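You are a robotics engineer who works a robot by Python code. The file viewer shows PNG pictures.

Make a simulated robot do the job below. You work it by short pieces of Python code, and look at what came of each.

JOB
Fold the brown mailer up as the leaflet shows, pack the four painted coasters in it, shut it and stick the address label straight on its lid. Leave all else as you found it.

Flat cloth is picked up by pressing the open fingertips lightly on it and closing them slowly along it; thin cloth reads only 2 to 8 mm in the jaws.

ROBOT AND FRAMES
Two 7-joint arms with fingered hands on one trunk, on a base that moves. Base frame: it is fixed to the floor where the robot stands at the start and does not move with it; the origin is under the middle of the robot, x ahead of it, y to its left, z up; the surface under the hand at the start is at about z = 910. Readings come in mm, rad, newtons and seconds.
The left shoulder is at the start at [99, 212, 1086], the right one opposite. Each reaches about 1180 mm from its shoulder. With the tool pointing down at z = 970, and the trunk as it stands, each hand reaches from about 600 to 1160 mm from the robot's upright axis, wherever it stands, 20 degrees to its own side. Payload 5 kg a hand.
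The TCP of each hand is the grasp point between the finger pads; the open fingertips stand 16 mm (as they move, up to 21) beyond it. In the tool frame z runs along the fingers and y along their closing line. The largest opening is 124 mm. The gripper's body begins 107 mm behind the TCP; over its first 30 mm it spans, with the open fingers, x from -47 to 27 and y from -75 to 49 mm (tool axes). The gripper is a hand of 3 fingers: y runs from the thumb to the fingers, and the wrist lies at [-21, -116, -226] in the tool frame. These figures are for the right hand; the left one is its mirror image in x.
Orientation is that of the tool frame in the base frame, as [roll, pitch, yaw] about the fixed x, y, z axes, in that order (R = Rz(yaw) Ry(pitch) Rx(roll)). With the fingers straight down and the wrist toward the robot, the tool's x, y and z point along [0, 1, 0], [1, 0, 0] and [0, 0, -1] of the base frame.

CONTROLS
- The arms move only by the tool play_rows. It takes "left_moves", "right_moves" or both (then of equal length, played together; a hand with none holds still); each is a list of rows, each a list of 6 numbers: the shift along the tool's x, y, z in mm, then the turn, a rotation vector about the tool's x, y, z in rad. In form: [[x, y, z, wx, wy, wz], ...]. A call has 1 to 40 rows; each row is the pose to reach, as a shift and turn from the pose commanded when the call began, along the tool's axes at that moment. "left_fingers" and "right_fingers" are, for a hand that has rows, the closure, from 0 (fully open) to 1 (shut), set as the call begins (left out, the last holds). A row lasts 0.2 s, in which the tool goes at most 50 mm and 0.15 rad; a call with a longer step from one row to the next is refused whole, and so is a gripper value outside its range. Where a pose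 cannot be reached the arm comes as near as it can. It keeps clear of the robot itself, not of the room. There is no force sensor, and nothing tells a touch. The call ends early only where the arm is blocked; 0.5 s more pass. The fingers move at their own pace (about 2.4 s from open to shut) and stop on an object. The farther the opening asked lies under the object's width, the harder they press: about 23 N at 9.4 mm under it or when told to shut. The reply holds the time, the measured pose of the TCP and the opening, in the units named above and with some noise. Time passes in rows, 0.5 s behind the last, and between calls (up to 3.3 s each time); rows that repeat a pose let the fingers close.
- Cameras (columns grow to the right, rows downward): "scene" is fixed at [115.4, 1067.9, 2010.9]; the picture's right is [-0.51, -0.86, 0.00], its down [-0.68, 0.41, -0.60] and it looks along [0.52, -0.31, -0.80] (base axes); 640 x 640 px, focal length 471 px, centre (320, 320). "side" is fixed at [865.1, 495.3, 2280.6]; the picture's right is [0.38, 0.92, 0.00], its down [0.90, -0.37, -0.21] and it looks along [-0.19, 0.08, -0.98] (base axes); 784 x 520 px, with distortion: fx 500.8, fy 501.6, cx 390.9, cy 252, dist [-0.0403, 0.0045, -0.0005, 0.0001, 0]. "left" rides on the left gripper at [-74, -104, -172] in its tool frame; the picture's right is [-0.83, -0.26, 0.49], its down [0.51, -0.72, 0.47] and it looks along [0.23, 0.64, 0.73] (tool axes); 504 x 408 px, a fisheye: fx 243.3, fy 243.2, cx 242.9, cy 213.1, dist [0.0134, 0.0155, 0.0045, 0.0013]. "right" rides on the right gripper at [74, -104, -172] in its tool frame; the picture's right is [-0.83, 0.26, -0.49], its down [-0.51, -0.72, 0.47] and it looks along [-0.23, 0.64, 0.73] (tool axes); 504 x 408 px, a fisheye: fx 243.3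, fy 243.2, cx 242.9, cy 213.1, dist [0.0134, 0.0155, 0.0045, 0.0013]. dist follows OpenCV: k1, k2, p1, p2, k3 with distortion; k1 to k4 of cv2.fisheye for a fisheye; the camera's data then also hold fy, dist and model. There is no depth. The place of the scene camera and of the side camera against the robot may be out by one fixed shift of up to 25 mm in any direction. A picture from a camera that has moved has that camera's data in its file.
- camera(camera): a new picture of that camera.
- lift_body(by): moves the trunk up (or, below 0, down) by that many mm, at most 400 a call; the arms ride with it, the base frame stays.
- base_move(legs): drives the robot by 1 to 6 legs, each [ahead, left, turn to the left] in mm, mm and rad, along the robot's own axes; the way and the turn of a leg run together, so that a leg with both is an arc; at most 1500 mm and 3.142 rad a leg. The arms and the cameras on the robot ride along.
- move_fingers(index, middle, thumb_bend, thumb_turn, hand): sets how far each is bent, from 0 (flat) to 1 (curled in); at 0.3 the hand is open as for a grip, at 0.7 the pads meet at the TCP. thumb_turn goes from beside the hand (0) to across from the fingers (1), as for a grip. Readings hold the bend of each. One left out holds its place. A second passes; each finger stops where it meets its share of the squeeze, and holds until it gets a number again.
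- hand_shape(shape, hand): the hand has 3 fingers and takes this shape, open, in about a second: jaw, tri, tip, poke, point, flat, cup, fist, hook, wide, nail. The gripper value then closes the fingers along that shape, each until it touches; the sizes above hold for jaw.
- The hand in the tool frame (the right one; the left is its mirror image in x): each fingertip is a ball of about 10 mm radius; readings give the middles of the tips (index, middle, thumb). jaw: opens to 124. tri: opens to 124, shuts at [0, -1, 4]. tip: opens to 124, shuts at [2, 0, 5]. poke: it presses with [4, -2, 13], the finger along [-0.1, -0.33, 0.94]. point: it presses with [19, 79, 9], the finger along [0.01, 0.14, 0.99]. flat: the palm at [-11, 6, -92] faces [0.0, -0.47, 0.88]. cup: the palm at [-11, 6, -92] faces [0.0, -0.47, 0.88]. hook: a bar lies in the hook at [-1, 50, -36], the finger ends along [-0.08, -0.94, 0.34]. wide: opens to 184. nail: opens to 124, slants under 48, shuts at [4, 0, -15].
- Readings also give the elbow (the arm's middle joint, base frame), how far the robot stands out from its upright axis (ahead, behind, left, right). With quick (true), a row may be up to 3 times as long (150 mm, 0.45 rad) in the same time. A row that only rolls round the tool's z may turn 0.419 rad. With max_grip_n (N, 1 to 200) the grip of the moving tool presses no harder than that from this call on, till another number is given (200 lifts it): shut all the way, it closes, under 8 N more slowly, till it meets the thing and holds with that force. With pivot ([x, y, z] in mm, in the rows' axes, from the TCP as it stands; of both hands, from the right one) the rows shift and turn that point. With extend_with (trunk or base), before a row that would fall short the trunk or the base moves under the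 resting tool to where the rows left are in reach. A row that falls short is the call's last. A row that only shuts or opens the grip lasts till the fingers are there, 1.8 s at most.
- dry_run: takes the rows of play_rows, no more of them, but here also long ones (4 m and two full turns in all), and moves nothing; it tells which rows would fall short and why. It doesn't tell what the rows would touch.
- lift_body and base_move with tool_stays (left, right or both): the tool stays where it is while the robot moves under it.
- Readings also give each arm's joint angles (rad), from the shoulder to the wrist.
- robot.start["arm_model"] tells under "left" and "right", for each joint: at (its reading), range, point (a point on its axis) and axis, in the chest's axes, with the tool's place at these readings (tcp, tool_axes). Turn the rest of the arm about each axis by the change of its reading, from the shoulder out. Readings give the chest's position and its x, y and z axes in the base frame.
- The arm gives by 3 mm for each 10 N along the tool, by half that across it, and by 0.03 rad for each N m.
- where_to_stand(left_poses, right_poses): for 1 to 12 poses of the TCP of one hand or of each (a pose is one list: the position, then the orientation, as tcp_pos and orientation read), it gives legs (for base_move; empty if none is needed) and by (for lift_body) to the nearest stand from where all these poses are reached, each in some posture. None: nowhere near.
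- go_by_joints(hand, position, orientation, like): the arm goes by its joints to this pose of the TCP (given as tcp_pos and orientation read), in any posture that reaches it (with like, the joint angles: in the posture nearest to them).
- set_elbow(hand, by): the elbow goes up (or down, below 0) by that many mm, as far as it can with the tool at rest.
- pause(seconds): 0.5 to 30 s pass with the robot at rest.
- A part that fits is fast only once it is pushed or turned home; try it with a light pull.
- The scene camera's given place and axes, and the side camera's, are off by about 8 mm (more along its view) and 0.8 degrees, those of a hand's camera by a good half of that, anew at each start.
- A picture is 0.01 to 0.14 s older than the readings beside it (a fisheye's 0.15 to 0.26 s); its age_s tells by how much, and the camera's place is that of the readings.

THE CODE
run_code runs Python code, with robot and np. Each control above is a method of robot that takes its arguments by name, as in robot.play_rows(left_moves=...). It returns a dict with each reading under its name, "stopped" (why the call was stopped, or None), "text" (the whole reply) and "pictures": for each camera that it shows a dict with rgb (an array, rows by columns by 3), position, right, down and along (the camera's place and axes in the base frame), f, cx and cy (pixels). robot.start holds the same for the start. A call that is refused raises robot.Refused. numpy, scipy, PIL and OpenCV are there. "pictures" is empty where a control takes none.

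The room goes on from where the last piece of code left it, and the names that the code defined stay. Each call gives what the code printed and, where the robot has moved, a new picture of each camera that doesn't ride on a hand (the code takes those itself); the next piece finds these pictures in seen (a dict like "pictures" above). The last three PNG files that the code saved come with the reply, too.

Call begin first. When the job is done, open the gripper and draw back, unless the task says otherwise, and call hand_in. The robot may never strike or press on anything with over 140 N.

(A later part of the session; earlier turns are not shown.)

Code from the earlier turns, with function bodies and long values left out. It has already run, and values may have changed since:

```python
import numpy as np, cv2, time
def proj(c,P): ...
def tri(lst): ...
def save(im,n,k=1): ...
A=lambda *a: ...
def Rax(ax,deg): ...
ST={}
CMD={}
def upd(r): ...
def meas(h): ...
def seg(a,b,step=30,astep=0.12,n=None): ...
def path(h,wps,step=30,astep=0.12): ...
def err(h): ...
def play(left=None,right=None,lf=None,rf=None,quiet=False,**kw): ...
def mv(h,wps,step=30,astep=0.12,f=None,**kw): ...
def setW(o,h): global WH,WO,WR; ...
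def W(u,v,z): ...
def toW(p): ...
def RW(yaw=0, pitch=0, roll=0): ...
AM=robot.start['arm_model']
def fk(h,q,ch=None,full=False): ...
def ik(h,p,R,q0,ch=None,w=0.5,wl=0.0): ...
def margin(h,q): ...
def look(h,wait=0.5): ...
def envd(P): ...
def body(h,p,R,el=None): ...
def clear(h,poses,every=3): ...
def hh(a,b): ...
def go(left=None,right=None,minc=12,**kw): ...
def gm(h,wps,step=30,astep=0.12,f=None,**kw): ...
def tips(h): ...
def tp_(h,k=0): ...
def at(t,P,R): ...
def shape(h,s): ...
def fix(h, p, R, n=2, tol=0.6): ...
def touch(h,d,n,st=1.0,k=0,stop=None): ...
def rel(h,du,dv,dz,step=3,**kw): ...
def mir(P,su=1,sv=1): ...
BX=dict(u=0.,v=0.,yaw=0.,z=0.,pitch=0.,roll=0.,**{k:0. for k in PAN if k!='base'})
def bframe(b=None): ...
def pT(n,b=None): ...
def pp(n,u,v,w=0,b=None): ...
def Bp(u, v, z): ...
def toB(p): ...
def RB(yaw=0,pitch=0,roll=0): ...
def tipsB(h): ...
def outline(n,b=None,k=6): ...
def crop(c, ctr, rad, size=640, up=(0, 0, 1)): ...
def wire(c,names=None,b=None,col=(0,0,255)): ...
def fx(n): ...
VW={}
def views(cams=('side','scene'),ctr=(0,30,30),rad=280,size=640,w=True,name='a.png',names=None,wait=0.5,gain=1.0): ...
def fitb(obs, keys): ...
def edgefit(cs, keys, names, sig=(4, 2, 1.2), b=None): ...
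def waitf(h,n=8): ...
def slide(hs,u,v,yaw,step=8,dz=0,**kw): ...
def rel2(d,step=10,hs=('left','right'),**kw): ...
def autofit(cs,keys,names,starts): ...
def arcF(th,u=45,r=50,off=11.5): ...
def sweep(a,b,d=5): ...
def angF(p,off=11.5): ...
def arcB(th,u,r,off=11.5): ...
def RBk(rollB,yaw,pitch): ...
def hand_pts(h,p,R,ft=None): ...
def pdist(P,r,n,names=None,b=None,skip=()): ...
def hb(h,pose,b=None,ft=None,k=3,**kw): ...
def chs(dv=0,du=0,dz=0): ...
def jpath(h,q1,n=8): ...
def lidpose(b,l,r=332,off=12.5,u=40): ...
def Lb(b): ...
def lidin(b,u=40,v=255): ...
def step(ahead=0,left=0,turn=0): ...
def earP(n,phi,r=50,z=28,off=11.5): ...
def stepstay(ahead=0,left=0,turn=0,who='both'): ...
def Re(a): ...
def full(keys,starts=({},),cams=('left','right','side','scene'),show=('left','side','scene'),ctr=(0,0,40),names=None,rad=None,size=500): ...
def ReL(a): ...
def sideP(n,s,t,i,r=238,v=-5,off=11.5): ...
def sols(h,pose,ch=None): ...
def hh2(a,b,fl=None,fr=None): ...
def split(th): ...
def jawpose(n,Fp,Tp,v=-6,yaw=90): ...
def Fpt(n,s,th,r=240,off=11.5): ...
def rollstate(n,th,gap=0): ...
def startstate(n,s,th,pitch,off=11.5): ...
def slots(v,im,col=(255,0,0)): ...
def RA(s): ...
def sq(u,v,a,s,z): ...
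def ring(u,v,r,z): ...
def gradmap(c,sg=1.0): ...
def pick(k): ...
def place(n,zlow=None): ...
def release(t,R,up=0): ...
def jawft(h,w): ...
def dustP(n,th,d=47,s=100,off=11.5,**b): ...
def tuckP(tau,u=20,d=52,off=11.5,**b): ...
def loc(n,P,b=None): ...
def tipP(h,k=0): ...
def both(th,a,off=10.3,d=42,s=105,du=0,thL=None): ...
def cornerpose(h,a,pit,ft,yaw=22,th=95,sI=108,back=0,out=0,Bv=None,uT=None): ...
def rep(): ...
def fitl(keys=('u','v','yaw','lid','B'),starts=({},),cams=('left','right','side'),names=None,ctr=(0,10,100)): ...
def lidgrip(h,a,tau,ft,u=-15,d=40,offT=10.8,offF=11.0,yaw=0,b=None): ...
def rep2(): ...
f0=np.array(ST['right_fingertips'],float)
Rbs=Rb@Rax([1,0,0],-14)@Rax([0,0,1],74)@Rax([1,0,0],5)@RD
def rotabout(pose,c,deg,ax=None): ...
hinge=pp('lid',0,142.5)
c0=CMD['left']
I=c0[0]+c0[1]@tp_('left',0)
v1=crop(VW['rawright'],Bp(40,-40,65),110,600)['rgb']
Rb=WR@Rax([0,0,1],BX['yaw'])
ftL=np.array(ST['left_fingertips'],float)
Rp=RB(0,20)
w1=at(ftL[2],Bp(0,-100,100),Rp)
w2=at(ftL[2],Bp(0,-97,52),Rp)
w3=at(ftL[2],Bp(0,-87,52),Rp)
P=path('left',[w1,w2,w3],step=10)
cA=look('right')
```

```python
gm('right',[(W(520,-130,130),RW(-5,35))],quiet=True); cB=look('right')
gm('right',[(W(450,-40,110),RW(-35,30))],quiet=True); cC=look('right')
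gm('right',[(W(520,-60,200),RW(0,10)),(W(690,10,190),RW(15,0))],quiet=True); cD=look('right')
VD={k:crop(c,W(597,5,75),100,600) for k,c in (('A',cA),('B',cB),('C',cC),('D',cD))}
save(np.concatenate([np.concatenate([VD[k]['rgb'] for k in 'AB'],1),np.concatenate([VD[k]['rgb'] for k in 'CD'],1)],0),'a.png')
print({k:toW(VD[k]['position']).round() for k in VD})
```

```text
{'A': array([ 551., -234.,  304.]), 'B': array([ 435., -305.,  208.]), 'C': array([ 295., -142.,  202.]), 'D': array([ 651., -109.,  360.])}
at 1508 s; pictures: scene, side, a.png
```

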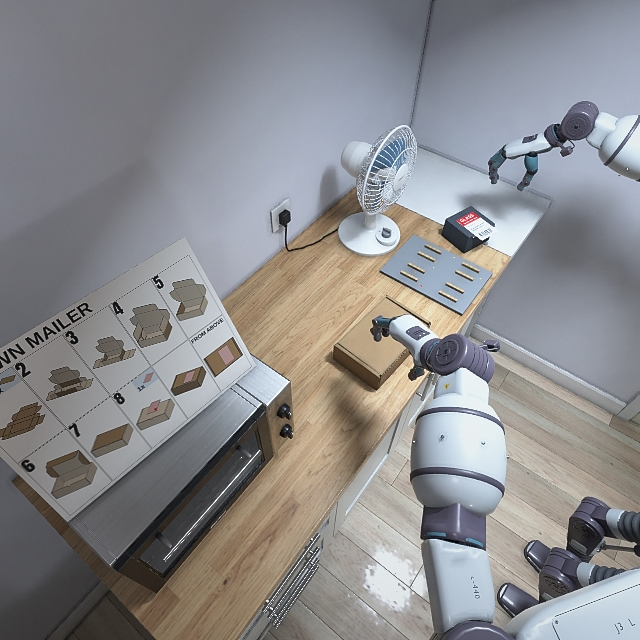

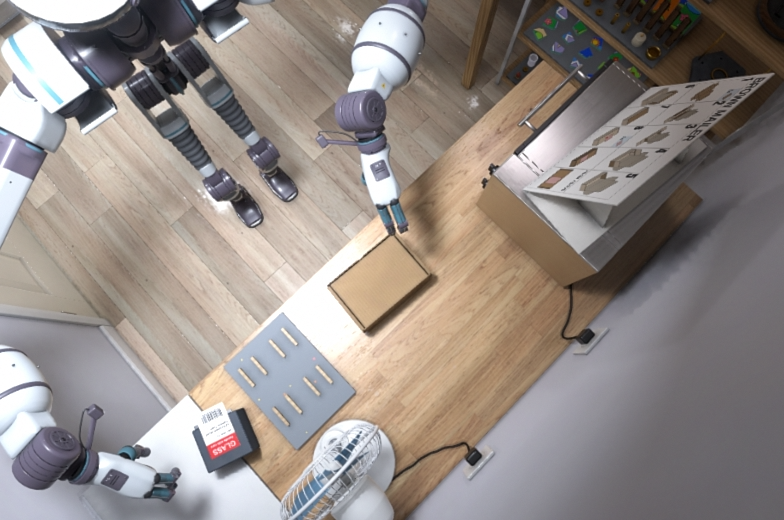

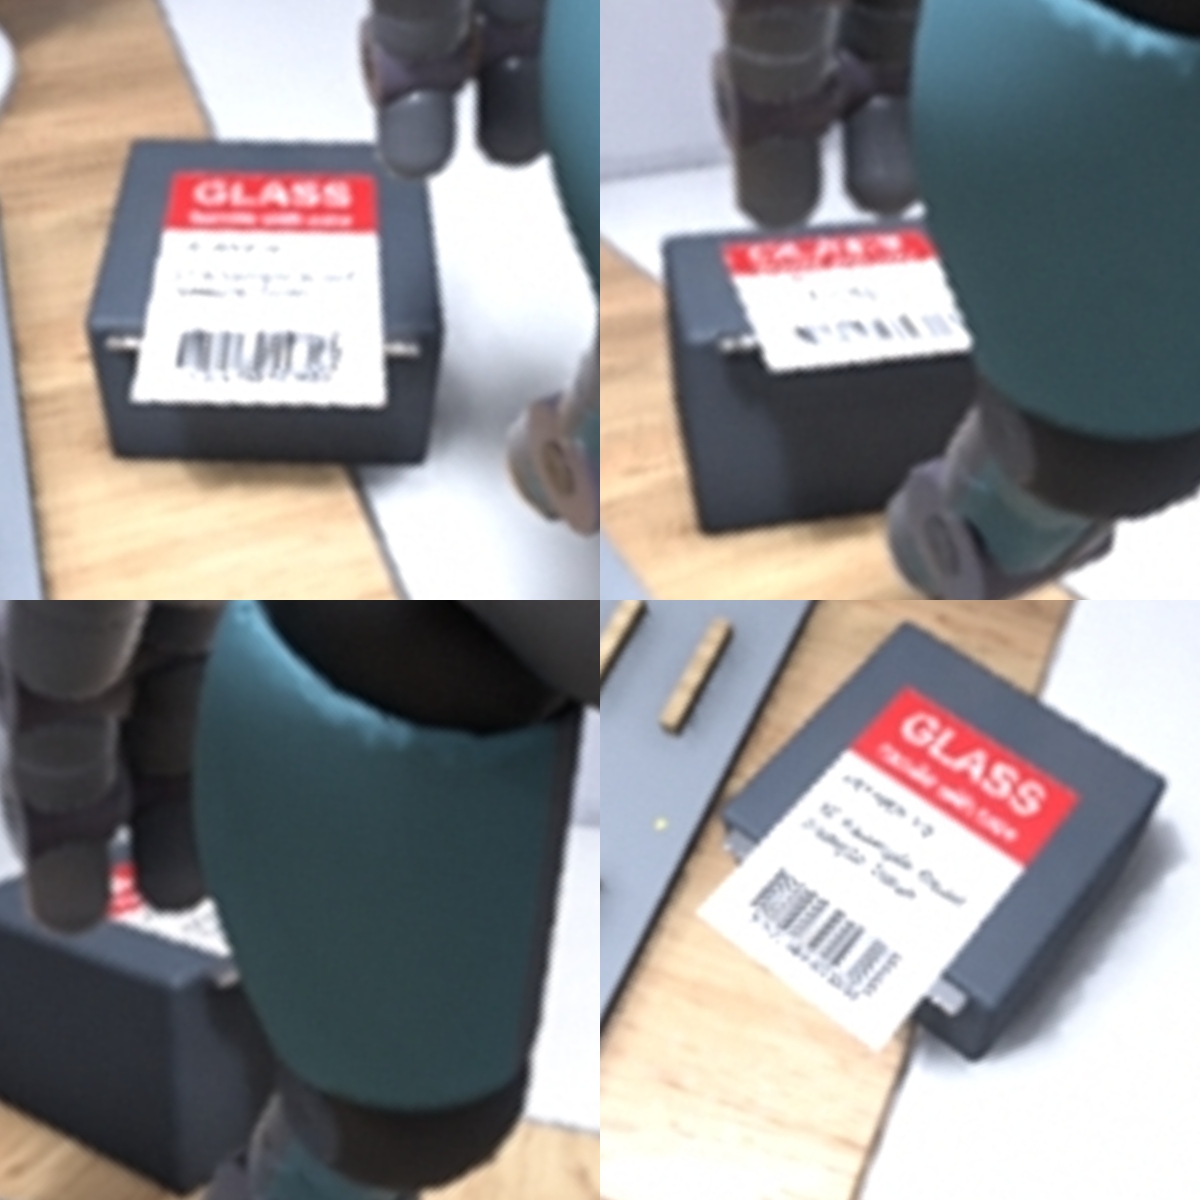

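```python
O={'FL':[('A',(173,174)),('B',(122,240)),('D',(304,86))],'FR':[('A',(376,177)),('B',(322,229)),('D',(480,196))],
'NL':[('A',(131,401)),('B',(173,373)),('D',(98,312))],'NR':[('A',(386,405)),('D',(276,450))],
'hL':[('A',(163,229)),('B',(134,275)),('D',(243,148))],'hR':[('A',(379,232)),('D',(426,268))],
'dBL':[('A',(131,141)),('B',(64,237)),('D',(304,22))],'dFL':[('A',(87,324)),('B',(82,335)),('D',(122,215)),('C',(178,385))],'dFR':[('A',(443,330)),('D',(400,408))],
'botL':[('A',(112,456)),('B',(100,532))],'botR':[('A',(427,463)),('D',(379,460))],'barL':[('A',(107,349)),('B',(122,351)),('D',(124,247))],'barR':[('A',(419,356)),('D',(353,414))]}
LP={}
for k,l in O.items():
    p,r=tri([(VD[c],xy) for c,xy in l]); LP[k]=toW(p); print(k,LP[k].round(1),r)
print(np.linalg.norm(LP['FL']-LP['FR']),np.linalg.norm(LP['NL']-LP['NR']),np.linalg.norm(LP['FL']-LP['NL']),np.linalg.norm(LP['FR']-LP['NR']))
dv=(LP['FL']+LP['FR']-LP['NL']-LP['NR'])/2; print('yaw',np.degrees(np.arctan2(-dv[0],dv[1])))
```

```text
FL [562.1  81.1  78.5] [1.3, 1.1, 0.5]
FR [637.8  65.6  77.1] [0.8, 0.6, 1.2]
NL [538.5 -27.8  74. ] [0.3, 0.3, 0.6]
NR [612.9 -44.9  75.7] [0.8, 0.8]
hL [554.6  48.4  77.3] [0.9, 0.2, 0.8]
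hR [630.8  33.   76.7] [0.3, 0.3]
dBL [548.  111.5  73.9] [0.4, 0.3, 0.2]
dFL [525.6   8.8  73.6] [1.1, 2.6, 1.1, 0.6]
dFR [641.4 -13.7  70.8] [0.2, 0.2]
botL [525.3   9.9   3.2] [0.7, 0.7]
botR [640.9 -14.8   2.2] [0.9, 0.9]
barL [532.5  -1.8  71.6] [0.5, 0.4, 0.3]
barR [629.6 -22.8  70.9] [1.0, 1.0]
77.2718435050342 76.41350846157995 111.44127029424672 113.33263155457146
yaw -12.446468281400625
at 1508 s; pictures: none, as the robot has not moved
```

```python
LY=-12.4; LN=(LP['NL']+LP['NR'])/2; LN[2]=75.6
ld=A(-np.sin(np.radians(LY)),np.cos(np.radians(LY)),0); print(LN)
def labpose(depth,pit,dz=0): return at(A(-2,0,4.5),W(*(LN+ld*depth+A(0,0,dz))),RW(LY,pit))
q0=np.array(ST['right_joint angles']); print(q0,AM['right']['range'])
for pit in (65,72,78):
    Pg=labpose(15,pit); Pp=at(A(-2,0,4.5),Bp(18,-41,97),RB(0,pit))
    P=path('right',[(W(600,-130,170),RW(-5,30)),labpose(-40,pit,20),Pg]); q=q0; out=[]
    for x in P:
        q,e=ik('right',*x,q,w=1,wl=1); out.append(q.round(2).tolist())
    el=fk('right',q,full=True)[2][3]; Pb,r,n=body('right',*Pg,el); D=envd(toW(Pb)); print(pit,q.round(2),round(e,1),{k:(round(float((d-r).min())),n[(d-r).argmin()]) for k,d in D.items() if k in('counter','board')},hand_pts('right',*Pg,jawft('right',30))[0].shape)
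    Ph,rh,nh=hand_pts('right',*Pg,jawft('right',30)); d=envd(toW(Ph))['counter']-rh; print('   hand',round(d.min()),nh[d.argmin()])
    for x in seg(Pg,Pp): q,e=ik('right',*x,q,w=1,wl=1)
    print('   place',q.round(2),round(e,1),margin('right',q).min().round(2),hb('right',Pp,ft=jawft('right',0),k=2))
print(out)
```

```text
[575.69966198 -36.35353434  75.6       ]
[ 1.845  1.112 -1.285  1.295  1.538 -1.077 -0.115] [[-1.15192, 2.96706], [-0.40143, 2.56563], [-2.56563, 2.56563], [0.03491, 2.51327], [-2.86234, 2.86234], [-2.00713, 2.00713], [-3.00197, 3.00197]]
65 [ 1.15  1.16 -1.24  1.86 -0.88 -1.05  2.08] 0.0 {'counter': (53, 'thumb'), 'board': (44, 'thumb')} (38, 3)
   hand 38 thb8
   place [ 1.03  0.33 -1.14  1.88 -0.97 -1.17  1.39] 0.0 0.63 [(4, 'F', 'thb8'), (8, 'lid', 'thb8')]
72 [ 1.1   1.12 -1.22  1.8  -1.06 -1.12  2.17] 0.0 {'counter': (40, 'thumb'), 'board': (35, 'thumb')} (38, 3)
   hand 28 thb4
   place [ 0.98  0.32 -1.12  1.83 -1.17 -1.12  1.5 ] 0.0 0.68 [(0, 'F', 'thb7'), (4, 'lid', 'thb8')]
78 [ 1.07  1.09 -1.21  1.74 -1.19 -1.18  2.24] 0.0 {'counter': (28, 'thumb'), 'board': (28, 'thumb')} (38, 3)
   hand 19 thb4
   place [ 0.95  0.31 -1.11  1.78 -1.34 -1.09  1.61] 0.0 0.71 [(-5, 'F', 'thb7'), (1, 'lid', 'thb8')]
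[[1.8, 1.21, -1.28, 1.49, 1.44, -0.96, 0.07], [1.75, 1.29, -1.28, 1.65, 1.31, -0.86, 0.26], [1.7, 1.37, -1.27, 1.8, 1.13, -0.78, 0.48], [1.64, 1.43, -1.27, 1.94, 0.9, -0.73, 0.74], [1.58, 1.48, -1.27, 2.06, 0.64, -0.72, 1.02], [1.53, 1.52, -1.28, 2.17, 0.37, -0.76, 1.29], [1.47, 1.51, -1.29, 2.18, 0.11, -0.77, 1.49], [1.41, 1.48, -1.3, 2.18, -0.14, -0.81, 1.67], [1.34, 1.45, -1.31, 2.17, -0.37, -0.87, 1.82], [1.28, 1.41, -1.31, 2.14, -0.57, -0.95, 1.93], [1.22, 1.36, -1.31, 2.1, -0.74, -1.03, 2.02], [1.17, 1.3, -1.3, 2.05, -0.89, -1.12, 2.09], [1.12, 1.24, -1.29, 1.98, -1.03, -1.19, 2.15], [1.07, 1.18, -1.27, 1.91, -1.16, -1.27, 2.19], [1.07, 1.13, -1.23, 1.83, -1.17, -1.22, 2.22], [1.07, 1.09, -1.21, 1.74, -1.19, -1.18, 2.24]]
at 1508 s; pictures: none, as the robot has not moved
```

```python
PIT=70
def labpose(depth,pit=PIT,dz=0): return at(A(-1,0,4.5),W(*(LN+ld*depth+A(0,0,dz))),RW(LY,pit))
def go2(h,P,ign=('disp',),**kw):
    global envd
    e0=envd; envd=lambda P_: {k:v for k,v in e0(P_).items() if k not in ign}
    try: return go(**{h:P},**kw)
    finally: envd=e0
gm('right',[(W(640,-80,190),RW(0,15)),(W(580,-120,160),RW(-8,40)),labpose(-45,dz=15),labpose(-22)],f=1-32/124,max_grip_n=14,step=25,astep=0.1)
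waitf('right'); print(fix('right',*labpose(-22)).round(1),tips('right').round(1))
LC=np.array([LP[k] for k in ('NL','NR','FR','FL')])
def showlab(c,ctr,rad=70,size=700,Q=None):
    v=crop(c,ctr,rad,size); im=v['rgb'].copy()
    if Q is not None:
        for p in Q: cv2.drawMarker(im,tuple(int(round(x)) for x in proj(v,p)),(0,200,0),cv2.MARKER_CROSS,14,1)
    return im,v
c=look('right'); save(np.concatenate([showlab(c,W(*LN),80,700,[W(*p) for p in LC])[0],showlab(fx('scene'),W(*LN),110,700,[W(*p) for p in LC])[0]],1),'a.png')
```

```text
right t 1512.6 err [ 0.7 -0.2  1.2] [ 0.2 -0.1  0.2] w 31.5 q [ 1.28  1.2  -1.47  1.91 -0.98 -1.22  2.18] elb [ 301. -357. 1150.]
[0.9 0.5 0.3] [[564.5 -46.2  99.8]
 [586.9 -51.5  99.7]
 [567.6 -67.9  51.1]]
at 1515 s; pictures: scene, side, a.png
```

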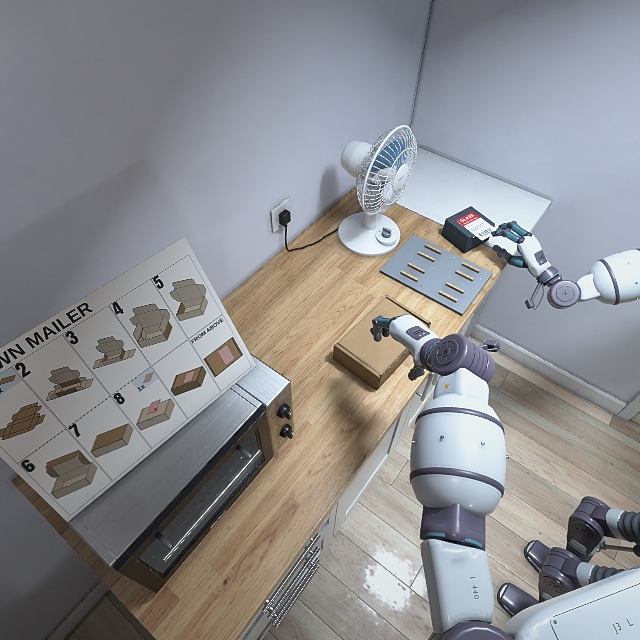

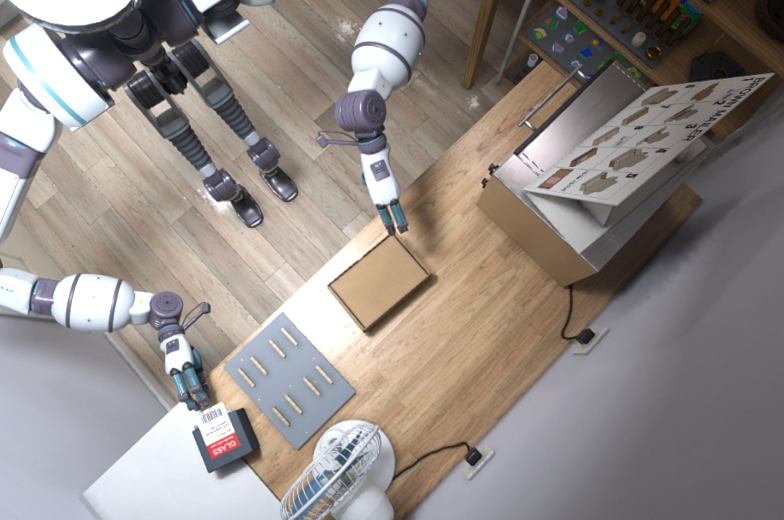

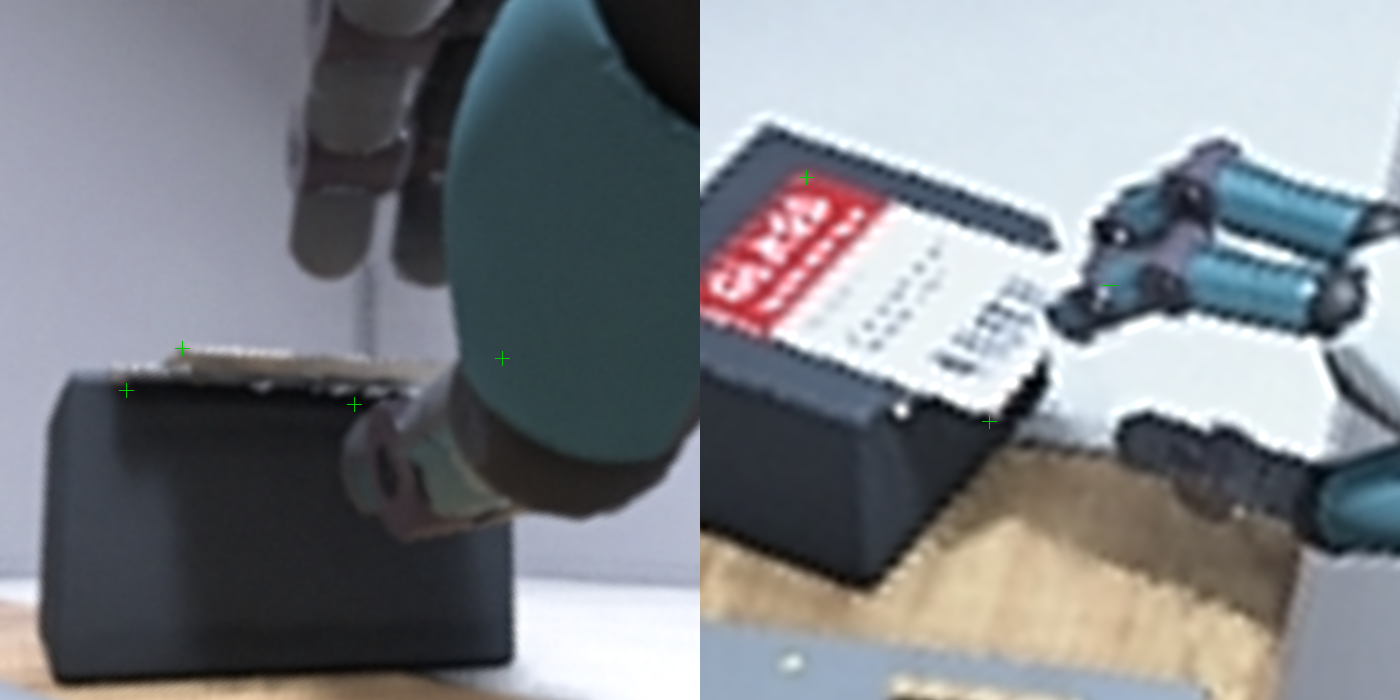

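```python
LN[2]=74.9
go2('right',path('right',[labpose(15)],step=5),quiet=True); print(fix('right',*labpose(15)).round(1))
play(rf=1-12/124,quiet=True); waitf('right',3); print(ST['right_gripper_width'],tips('right').round(1).tolist())
i1=showlab(look('right'),W(*LN),60,600)[0]
play(rf=1.0,quiet=True,max_grip_n=12); waitf('right',3); print(ST['right_gripper_width'],tips('right').round(1).tolist(),ST['right_fingertips'])
save(np.concatenate([i1,showlab(look('right'),W(*LN),60,600)[0],showlab(fx('scene'),W(*LN),110,600,[W(*p) for p in LC])[0]],1),'a.png')
```

```text
[ 0.3 -0.3  0.4]
9.7 [[572.4, -13.6, 89.4], [595.1, -18.4, 89.9], [576.6, -27.7, 58.8]]
1.3 [[570.3, -15.7, 83.4], [595.5, -22.0, 84.1], [577.3, -24.9, 66.9]] [[9.2, 8.8, 4.6], [-16.7, 9.2, 3.7], [0.4, -9.3, 3.1]]
at 1523 s; pictures: scene, side, a.png
```

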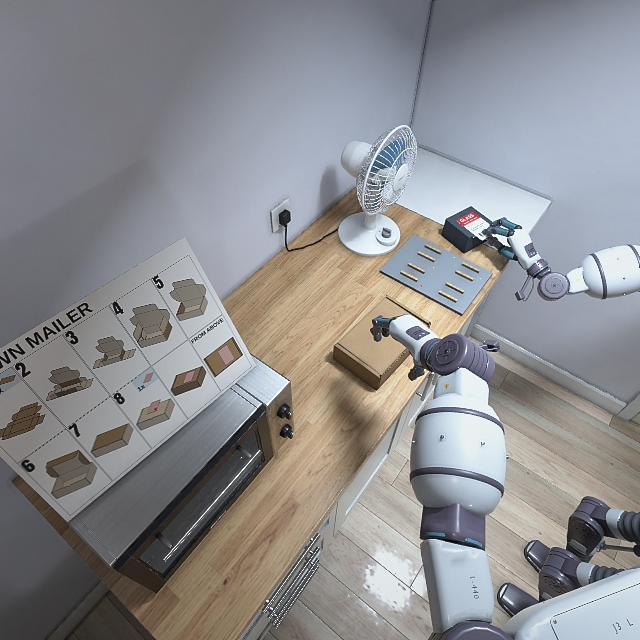

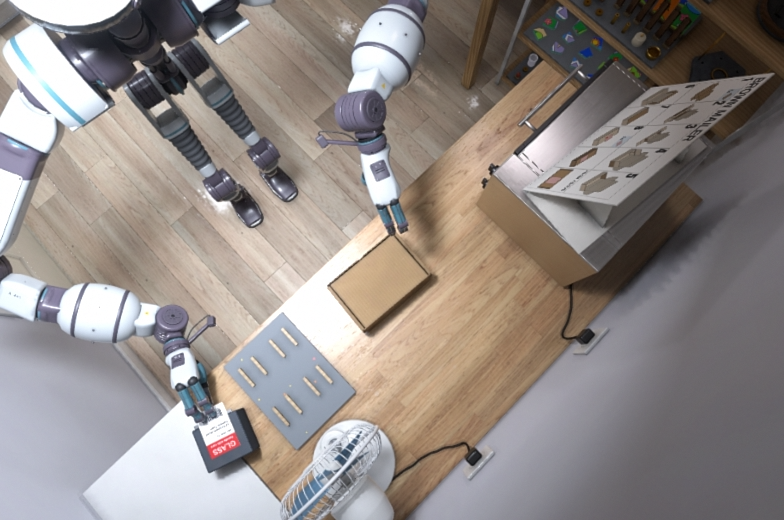

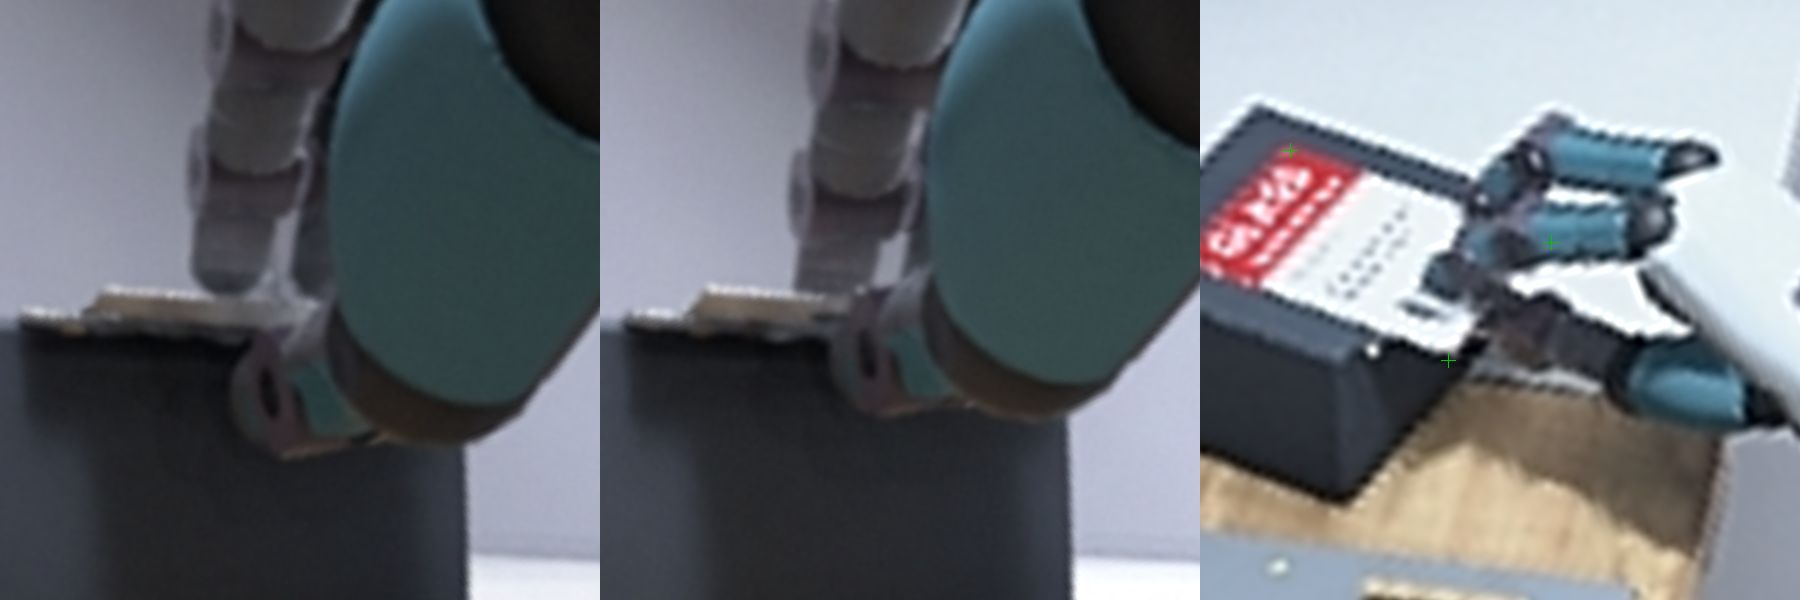

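```python
go2('right',path('right',[labpose(15.8,dz=16)],step=2),quiet=True)
print(ST['right_gripper_width'],err('right')[0].round(1),ST['right_fingertips'])
Q=[W(*p) for p in LC]+[W(*LP[k]) for k in ('botL','dFL','dBL')]
def lv(name='a.png',ctr=None,Q_=None):
    ctr=W(*(LN+ld*45+A(0,0,5))) if ctr is None else ctr
    c=look('right'); save(np.concatenate([showlab(c,ctr,75,600,Q_)[0],showlab(fx('scene'),ctr,120,600,Q_)[0],showlab(fx('side'),ctr,120,600,Q_)[0]],1),name); return c
c=lv(Q_=Q)
```

```text
1.3 [-0.7  1.7  0.2] [[8.9, 8.4, 4.8], [-16.7, 9.2, 3.7], [0.5, -7.9, 2.2]]
at 1526 s; pictures: scene, side, a.png
```

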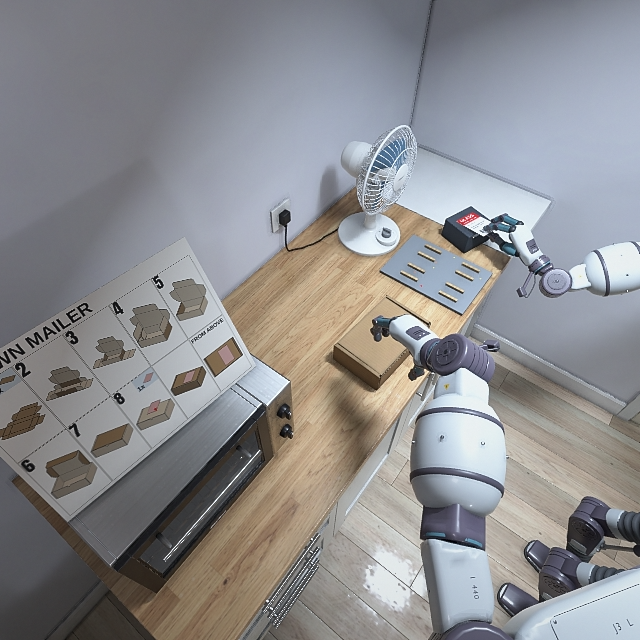

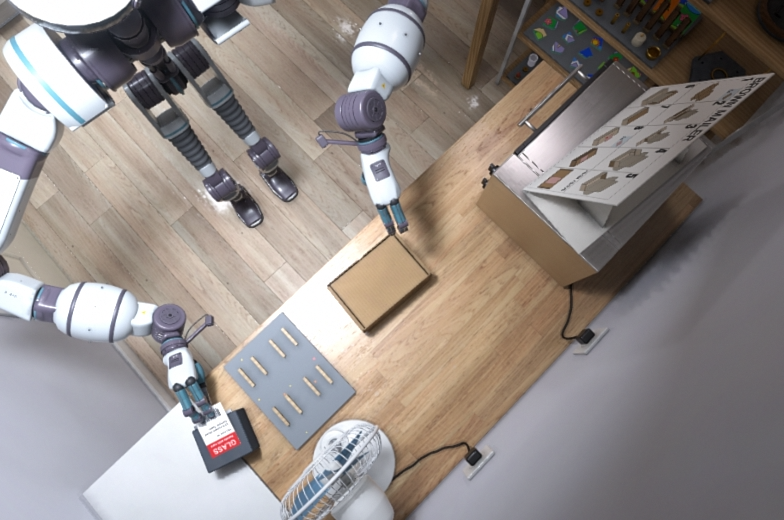

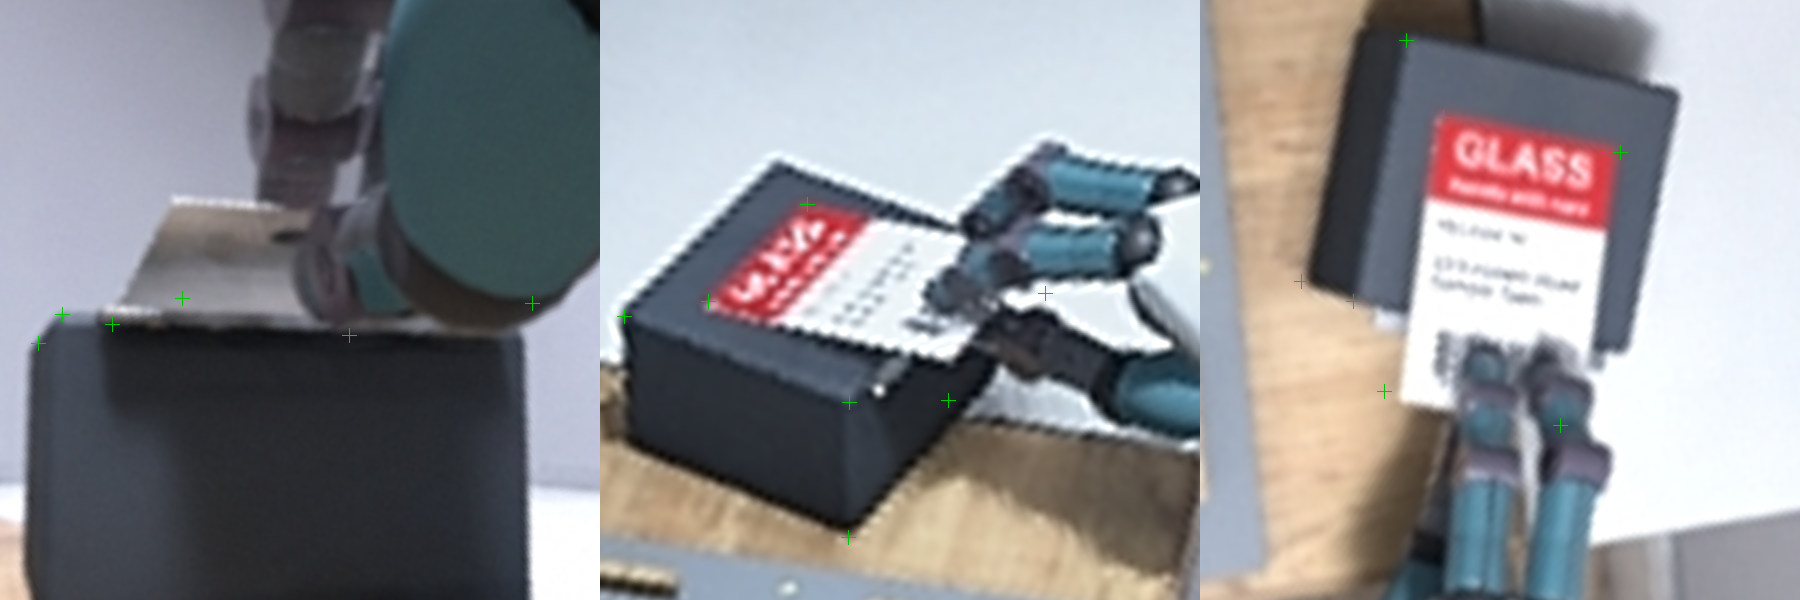

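```python
go2('right',path('right',[labpose(18,dz=32),labpose(16,dz=62)],step=3),quiet=True)
print(ST['right_gripper_width'],err('right')[0].round(1),ST['right_fingertips'])
c=lv(ctr=W(*(LN+ld*45+A(0,0,45))),Q_=Q)
```

```text
1.3 [-0.9  1.7 -0.5] [[8.9, 8.4, 4.8], [-14.4, 8.7, 4.0], [0.5, -7.9, 2.2]]
at 1530 s; pictures: scene, side, a.png
```

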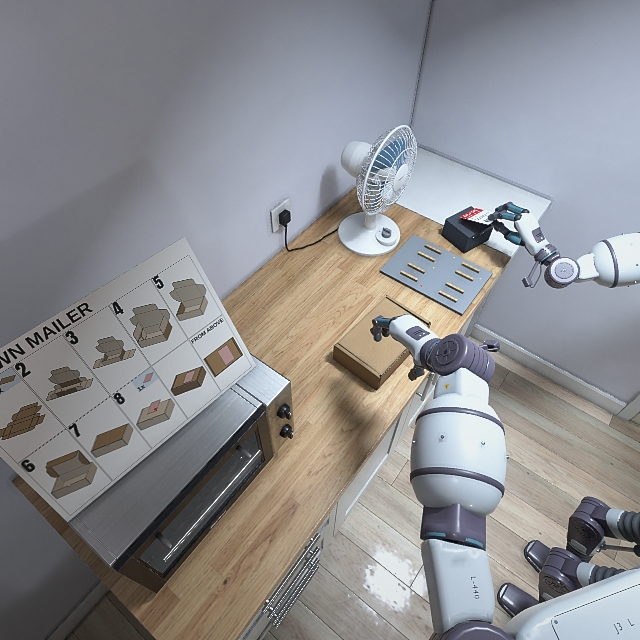

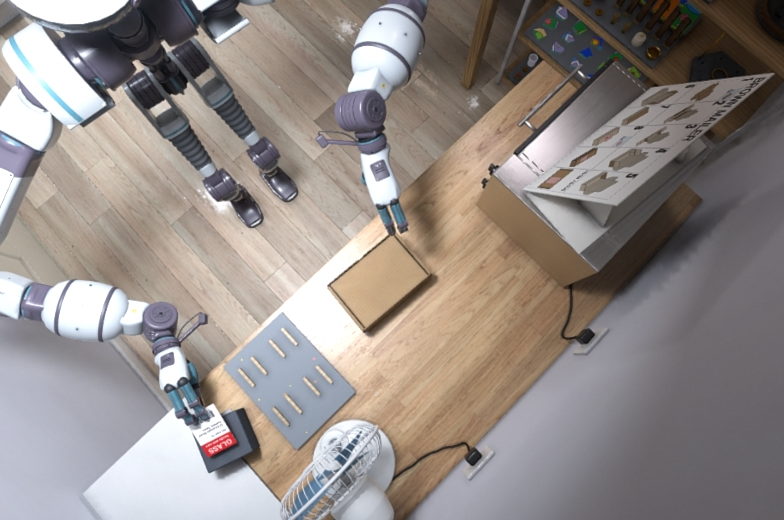

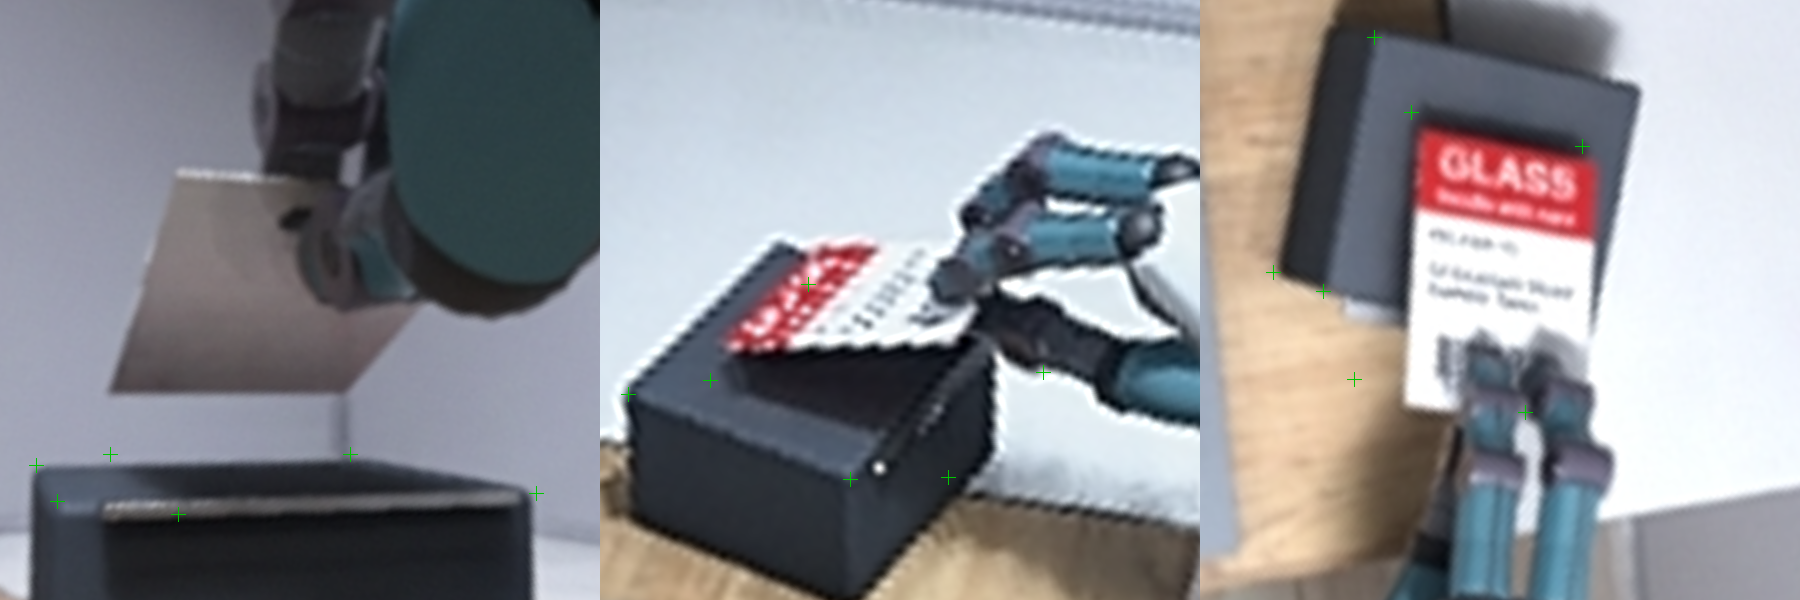

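```python
gm('left',[(Bp(-150,-50,190),RB(-30,10))],quiet=True); shape('left','point'); waitf('left'); tl=tp_('left')
tp=A(-1,0,4.5)
go2('right',path('right',[labpose(0,dz=95),at(tp,W(400,-70,175),RW(-6,PIT)),at(tp,Bp(18,-45,160),RB(0,PIT))],step=20,astep=0.06))
print(ST['right_gripper_width'])
fitl(keys=('u','v','yaw'),cams=('left','right','side','scene'),names=['F','sR','sL','lid'],ctr=(0,0,90))
VL={k:crop(VW['raw'+k],Bp(18,5,135),85,600) for k in ('left','right','side')}
save(np.concatenate([VL[k]['rgb'] for k in VL],1),'b.png')
```

```text
right t 1540.6 err [-1.7 -1.5 -1.3] [-0.   0.1 -0.1] w 0.7 q [ 1.43  0.42 -1.52  1.95 -0.82 -1.48  1.58] elb [ 444.  -36. 1051.]
0.7
{'u': 43.2, 'v': -23.0, 'yaw': 1.5} 1.15
at 1541 s; pictures: scene, side, a.png, b.png
```

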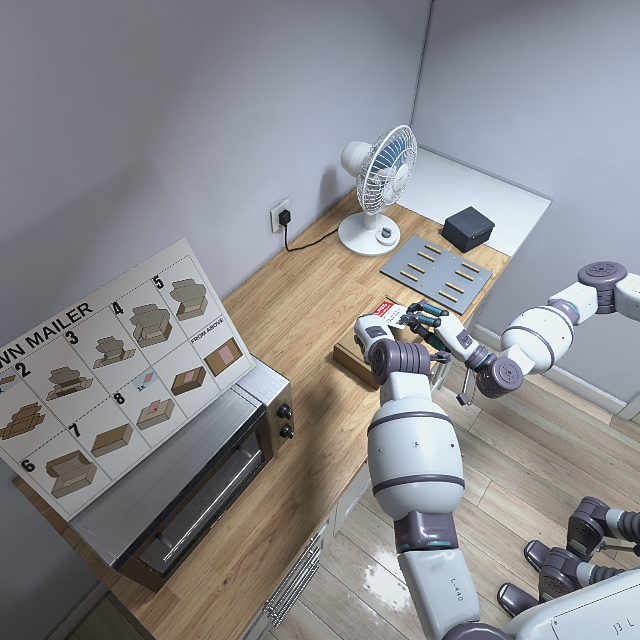

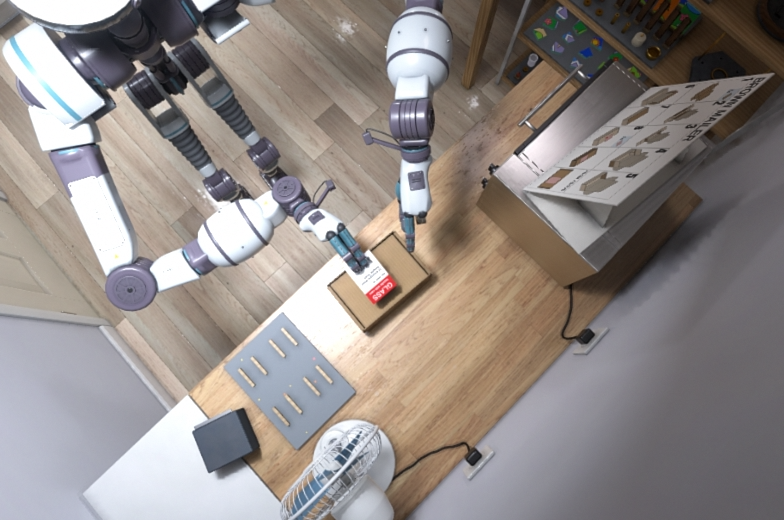

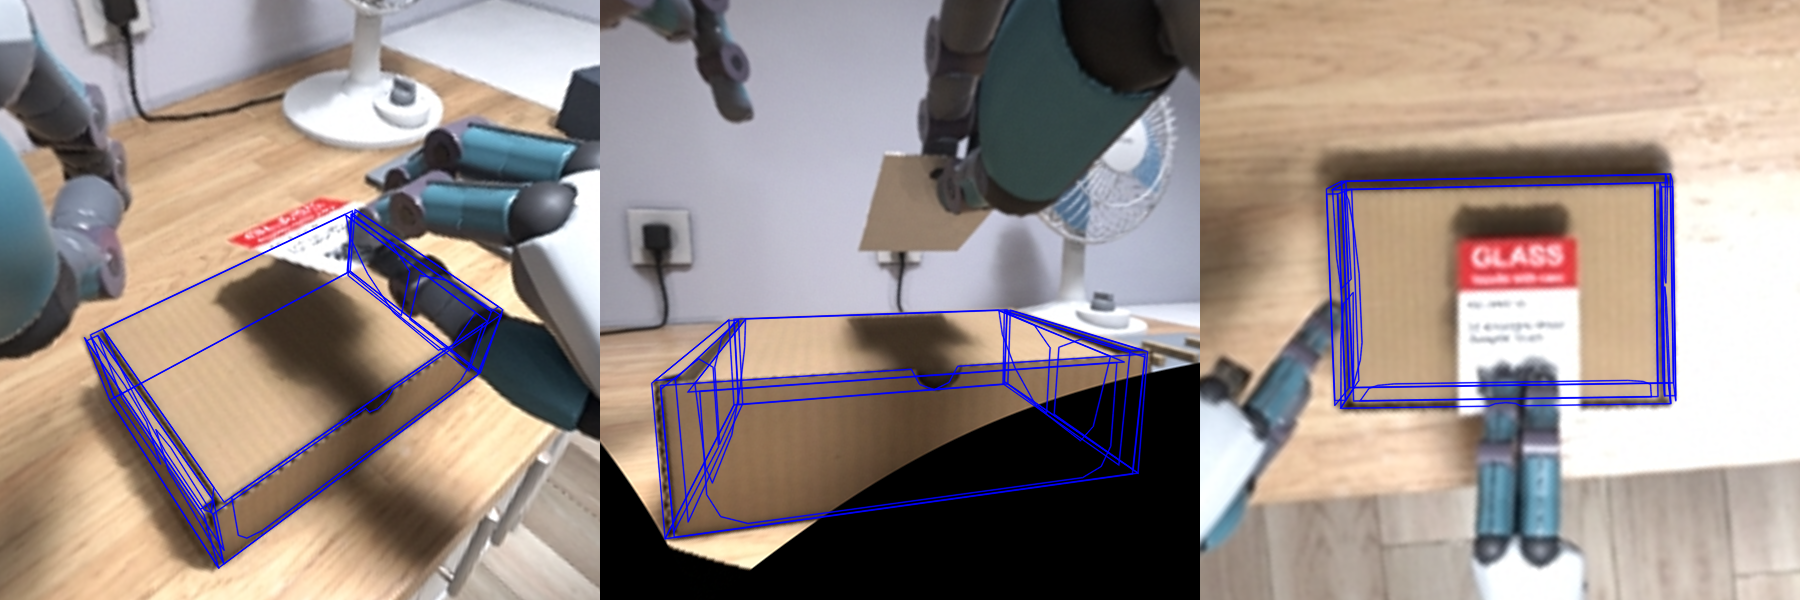

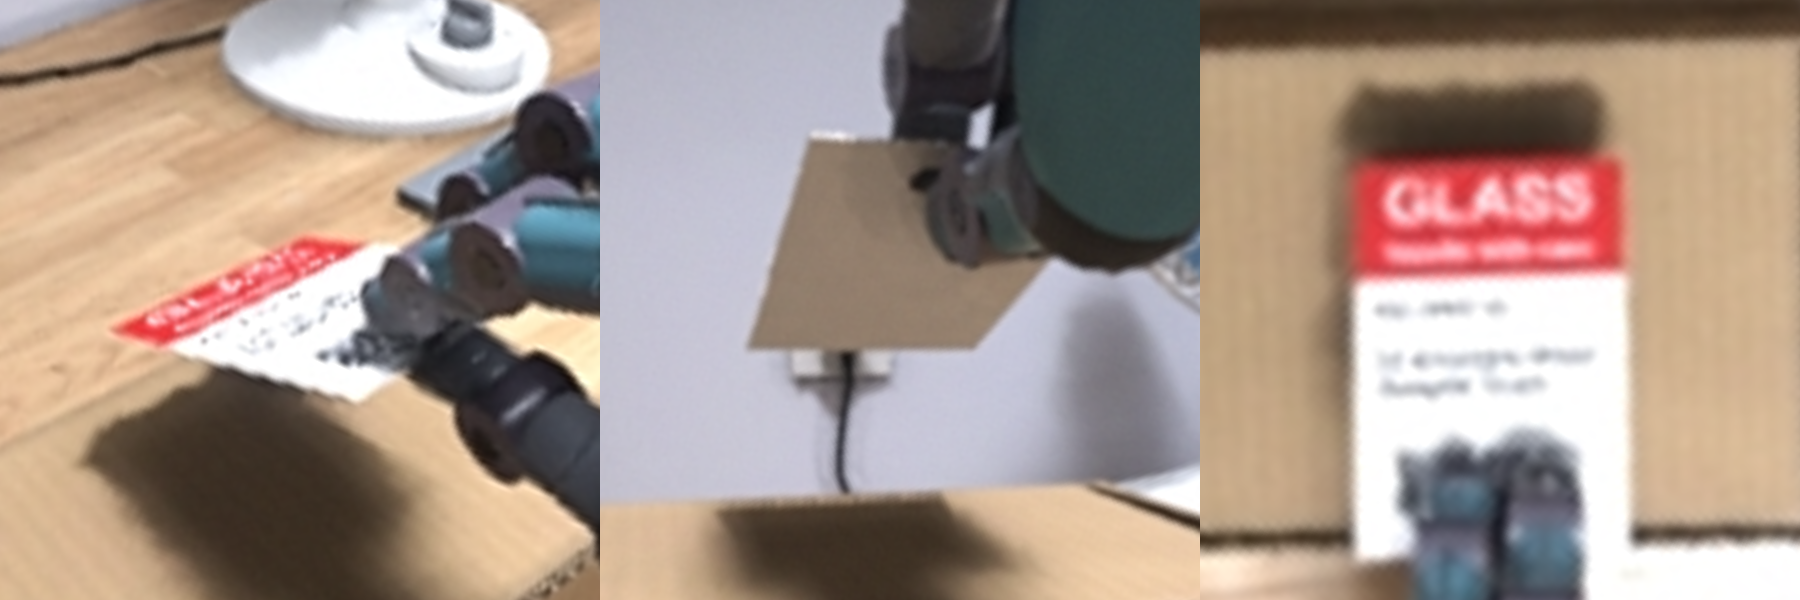

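```python
O={'FL':[('left',(108,329)),('right',(146,350))],'FR':[('left',(309,234)),('right',(373,350))],'NL':[('left',(358,402)),('right',(209,136))]}
LQ={}
for k,l in O.items():
    p,r=tri([(VL[c],xy) for c,xy in l]); LQ[k]=p; print(k,toB(p).round(1),r,(proj(VL['side'],p)+A(1200,0)).round())
print(np.linalg.norm(LQ['FL']-LQ['FR']),np.linalg.norm(LQ['FL']-LQ['NL']),toB(meas('right')[0]).round(1))
print('lid corners',[toB(pp('lid',u,v)).round(1) for u,v in ((-104.5,142.5),(104.5,289))])
# leaflet, last panel
sc=VW['rawscene']; v=crop(sc,W(-520,130,380),300,1100)
src=np.float32([(733,540),(871,516),(881,720),(746,747)]); H=cv2.getPerspectiveTransform(src,np.float32([(0,0),(600,0),(600,900),(0,900)]))
im=cv2.warpPerspective(v['rgb'],H,(600,900),flags=cv2.INTER_CUBIC)
src=np.float32([(589,565),(733,540),(746,747),(610,773)]); H=cv2.getPerspectiveTransform(src,np.float32([(0,0),(600,0),(600,900),(0,900)]))
save(np.concatenate([cv2.warpPerspective(v['rgb'],H,(600,900),flags=cv2.INTER_CUBIC),im],1),'a.png')
```

```text
FL [-21.2  45.5 120.5] [0.6, 0.6] [1362.  155.]
FR [ 55.3  45.4 121. ] [0.4, 0.4] [1630.  150.]
NL [-20.8 -61.7 164.2] [0.7, 0.7] [1362.  554.]
76.53231729203239 115.79920391924415 [ 17.9 -52.1 160.3]
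lid corners [array([-104.5,   73.9,   69.5]), array([104.5, -72.5,  63.7])]
at 1541 s; pictures: a.png
```

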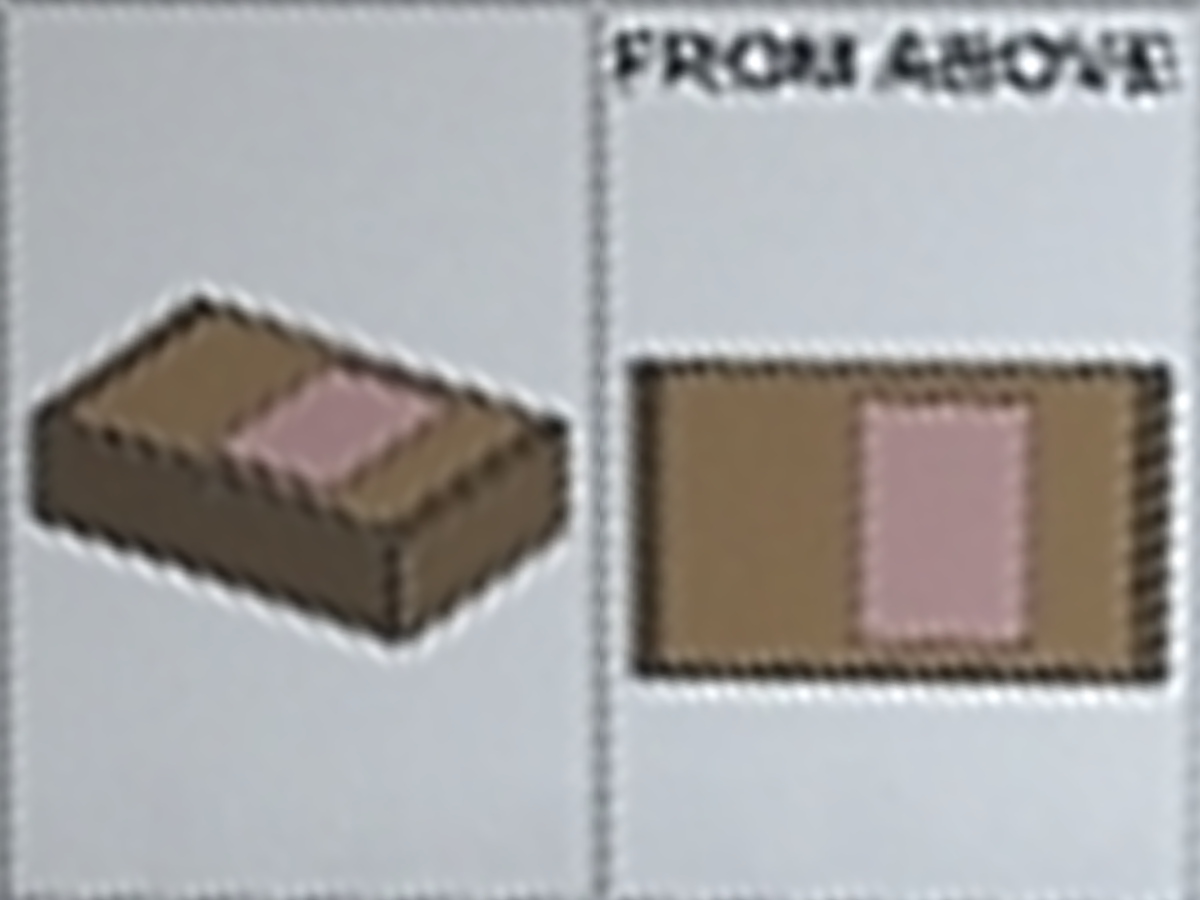

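```python
Rb=WR@Rax([0,0,1],BX['yaw']); pm,Rm_=meas('right')
far=toB((LQ['FL']+LQ['FR'])/2); dlt=A(19,57.5,73.5)-far; print(dlt)
Pt=(pm+Rb@dlt,Rm_); LT={k:Rm_.T@(p-pm) for k,p in LQ.items()}
print(hb('right',Pt,k=2))
go(right=path('right',[(Pt[0]+A(0,0,12),Rm_)],step=6),quiet=True); print(fix('right',Pt[0]+A(0,0,12),Rm_).round(1))
go(right=path('right',[Pt],step=2),quiet=True); print(err('right')[0].round(1))
RLp=RB(-55,8)
Pl=at(tl,Bp(19,47,115),RLp); P=path('left',[at(tl,Bp(-60,40,160),RB(-45,8)),Pl],step=15); print(min(hh(x,CMD['right']) for x in P),clear('left',P)); go(left=P,quiet=True); fix('left',*Pl)
fitl(keys=('u','v','yaw'),cams=('left','right','side','scene'),names=['F','sR','sL','lid'],ctr=(0,0,70))
TG=[Bp(19+a*38.2,0.6+b*57.2,68+2.2*b) for a,b in ((-1,1),(1,1),(1,-1),(-1,-1))]
VL={}; ims=[]
for k in ('left','right','side'):
    im,VL[k]=showlab(VW['raw'+k],Bp(18,15,80),85,600,TG); ims.append(im)
save(np.concatenate(ims,1),'b.png')
pm,Rm_=meas('right'); print({k:toB(pm+Rm_@p).round(1) for k,p in LT.items()})
```

```text
[  1.95721502  12.02923002 -47.257707  ]
[(17, 'F', 'thb7'), (22, 'lid', 'thb7')]
[ 0.1  0.5 -1.4]
[ 0.7  0.3 -1.4]
(106, 'palm', 'knuckle') ((81, 'knob', 'arm', 10), 0.0, 0.63)
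{'u': 44.1, 'v': -25.1, 'yaw': 1.3} 1.163
{'FL': array([-21.1,  60.3,  72.4]), 'FR': array([55.4, 61. , 72.9]), 'NL': array([-19.6, -47. , 115.9])}
at 1550 s; pictures: scene, side, a.png, b.png
```

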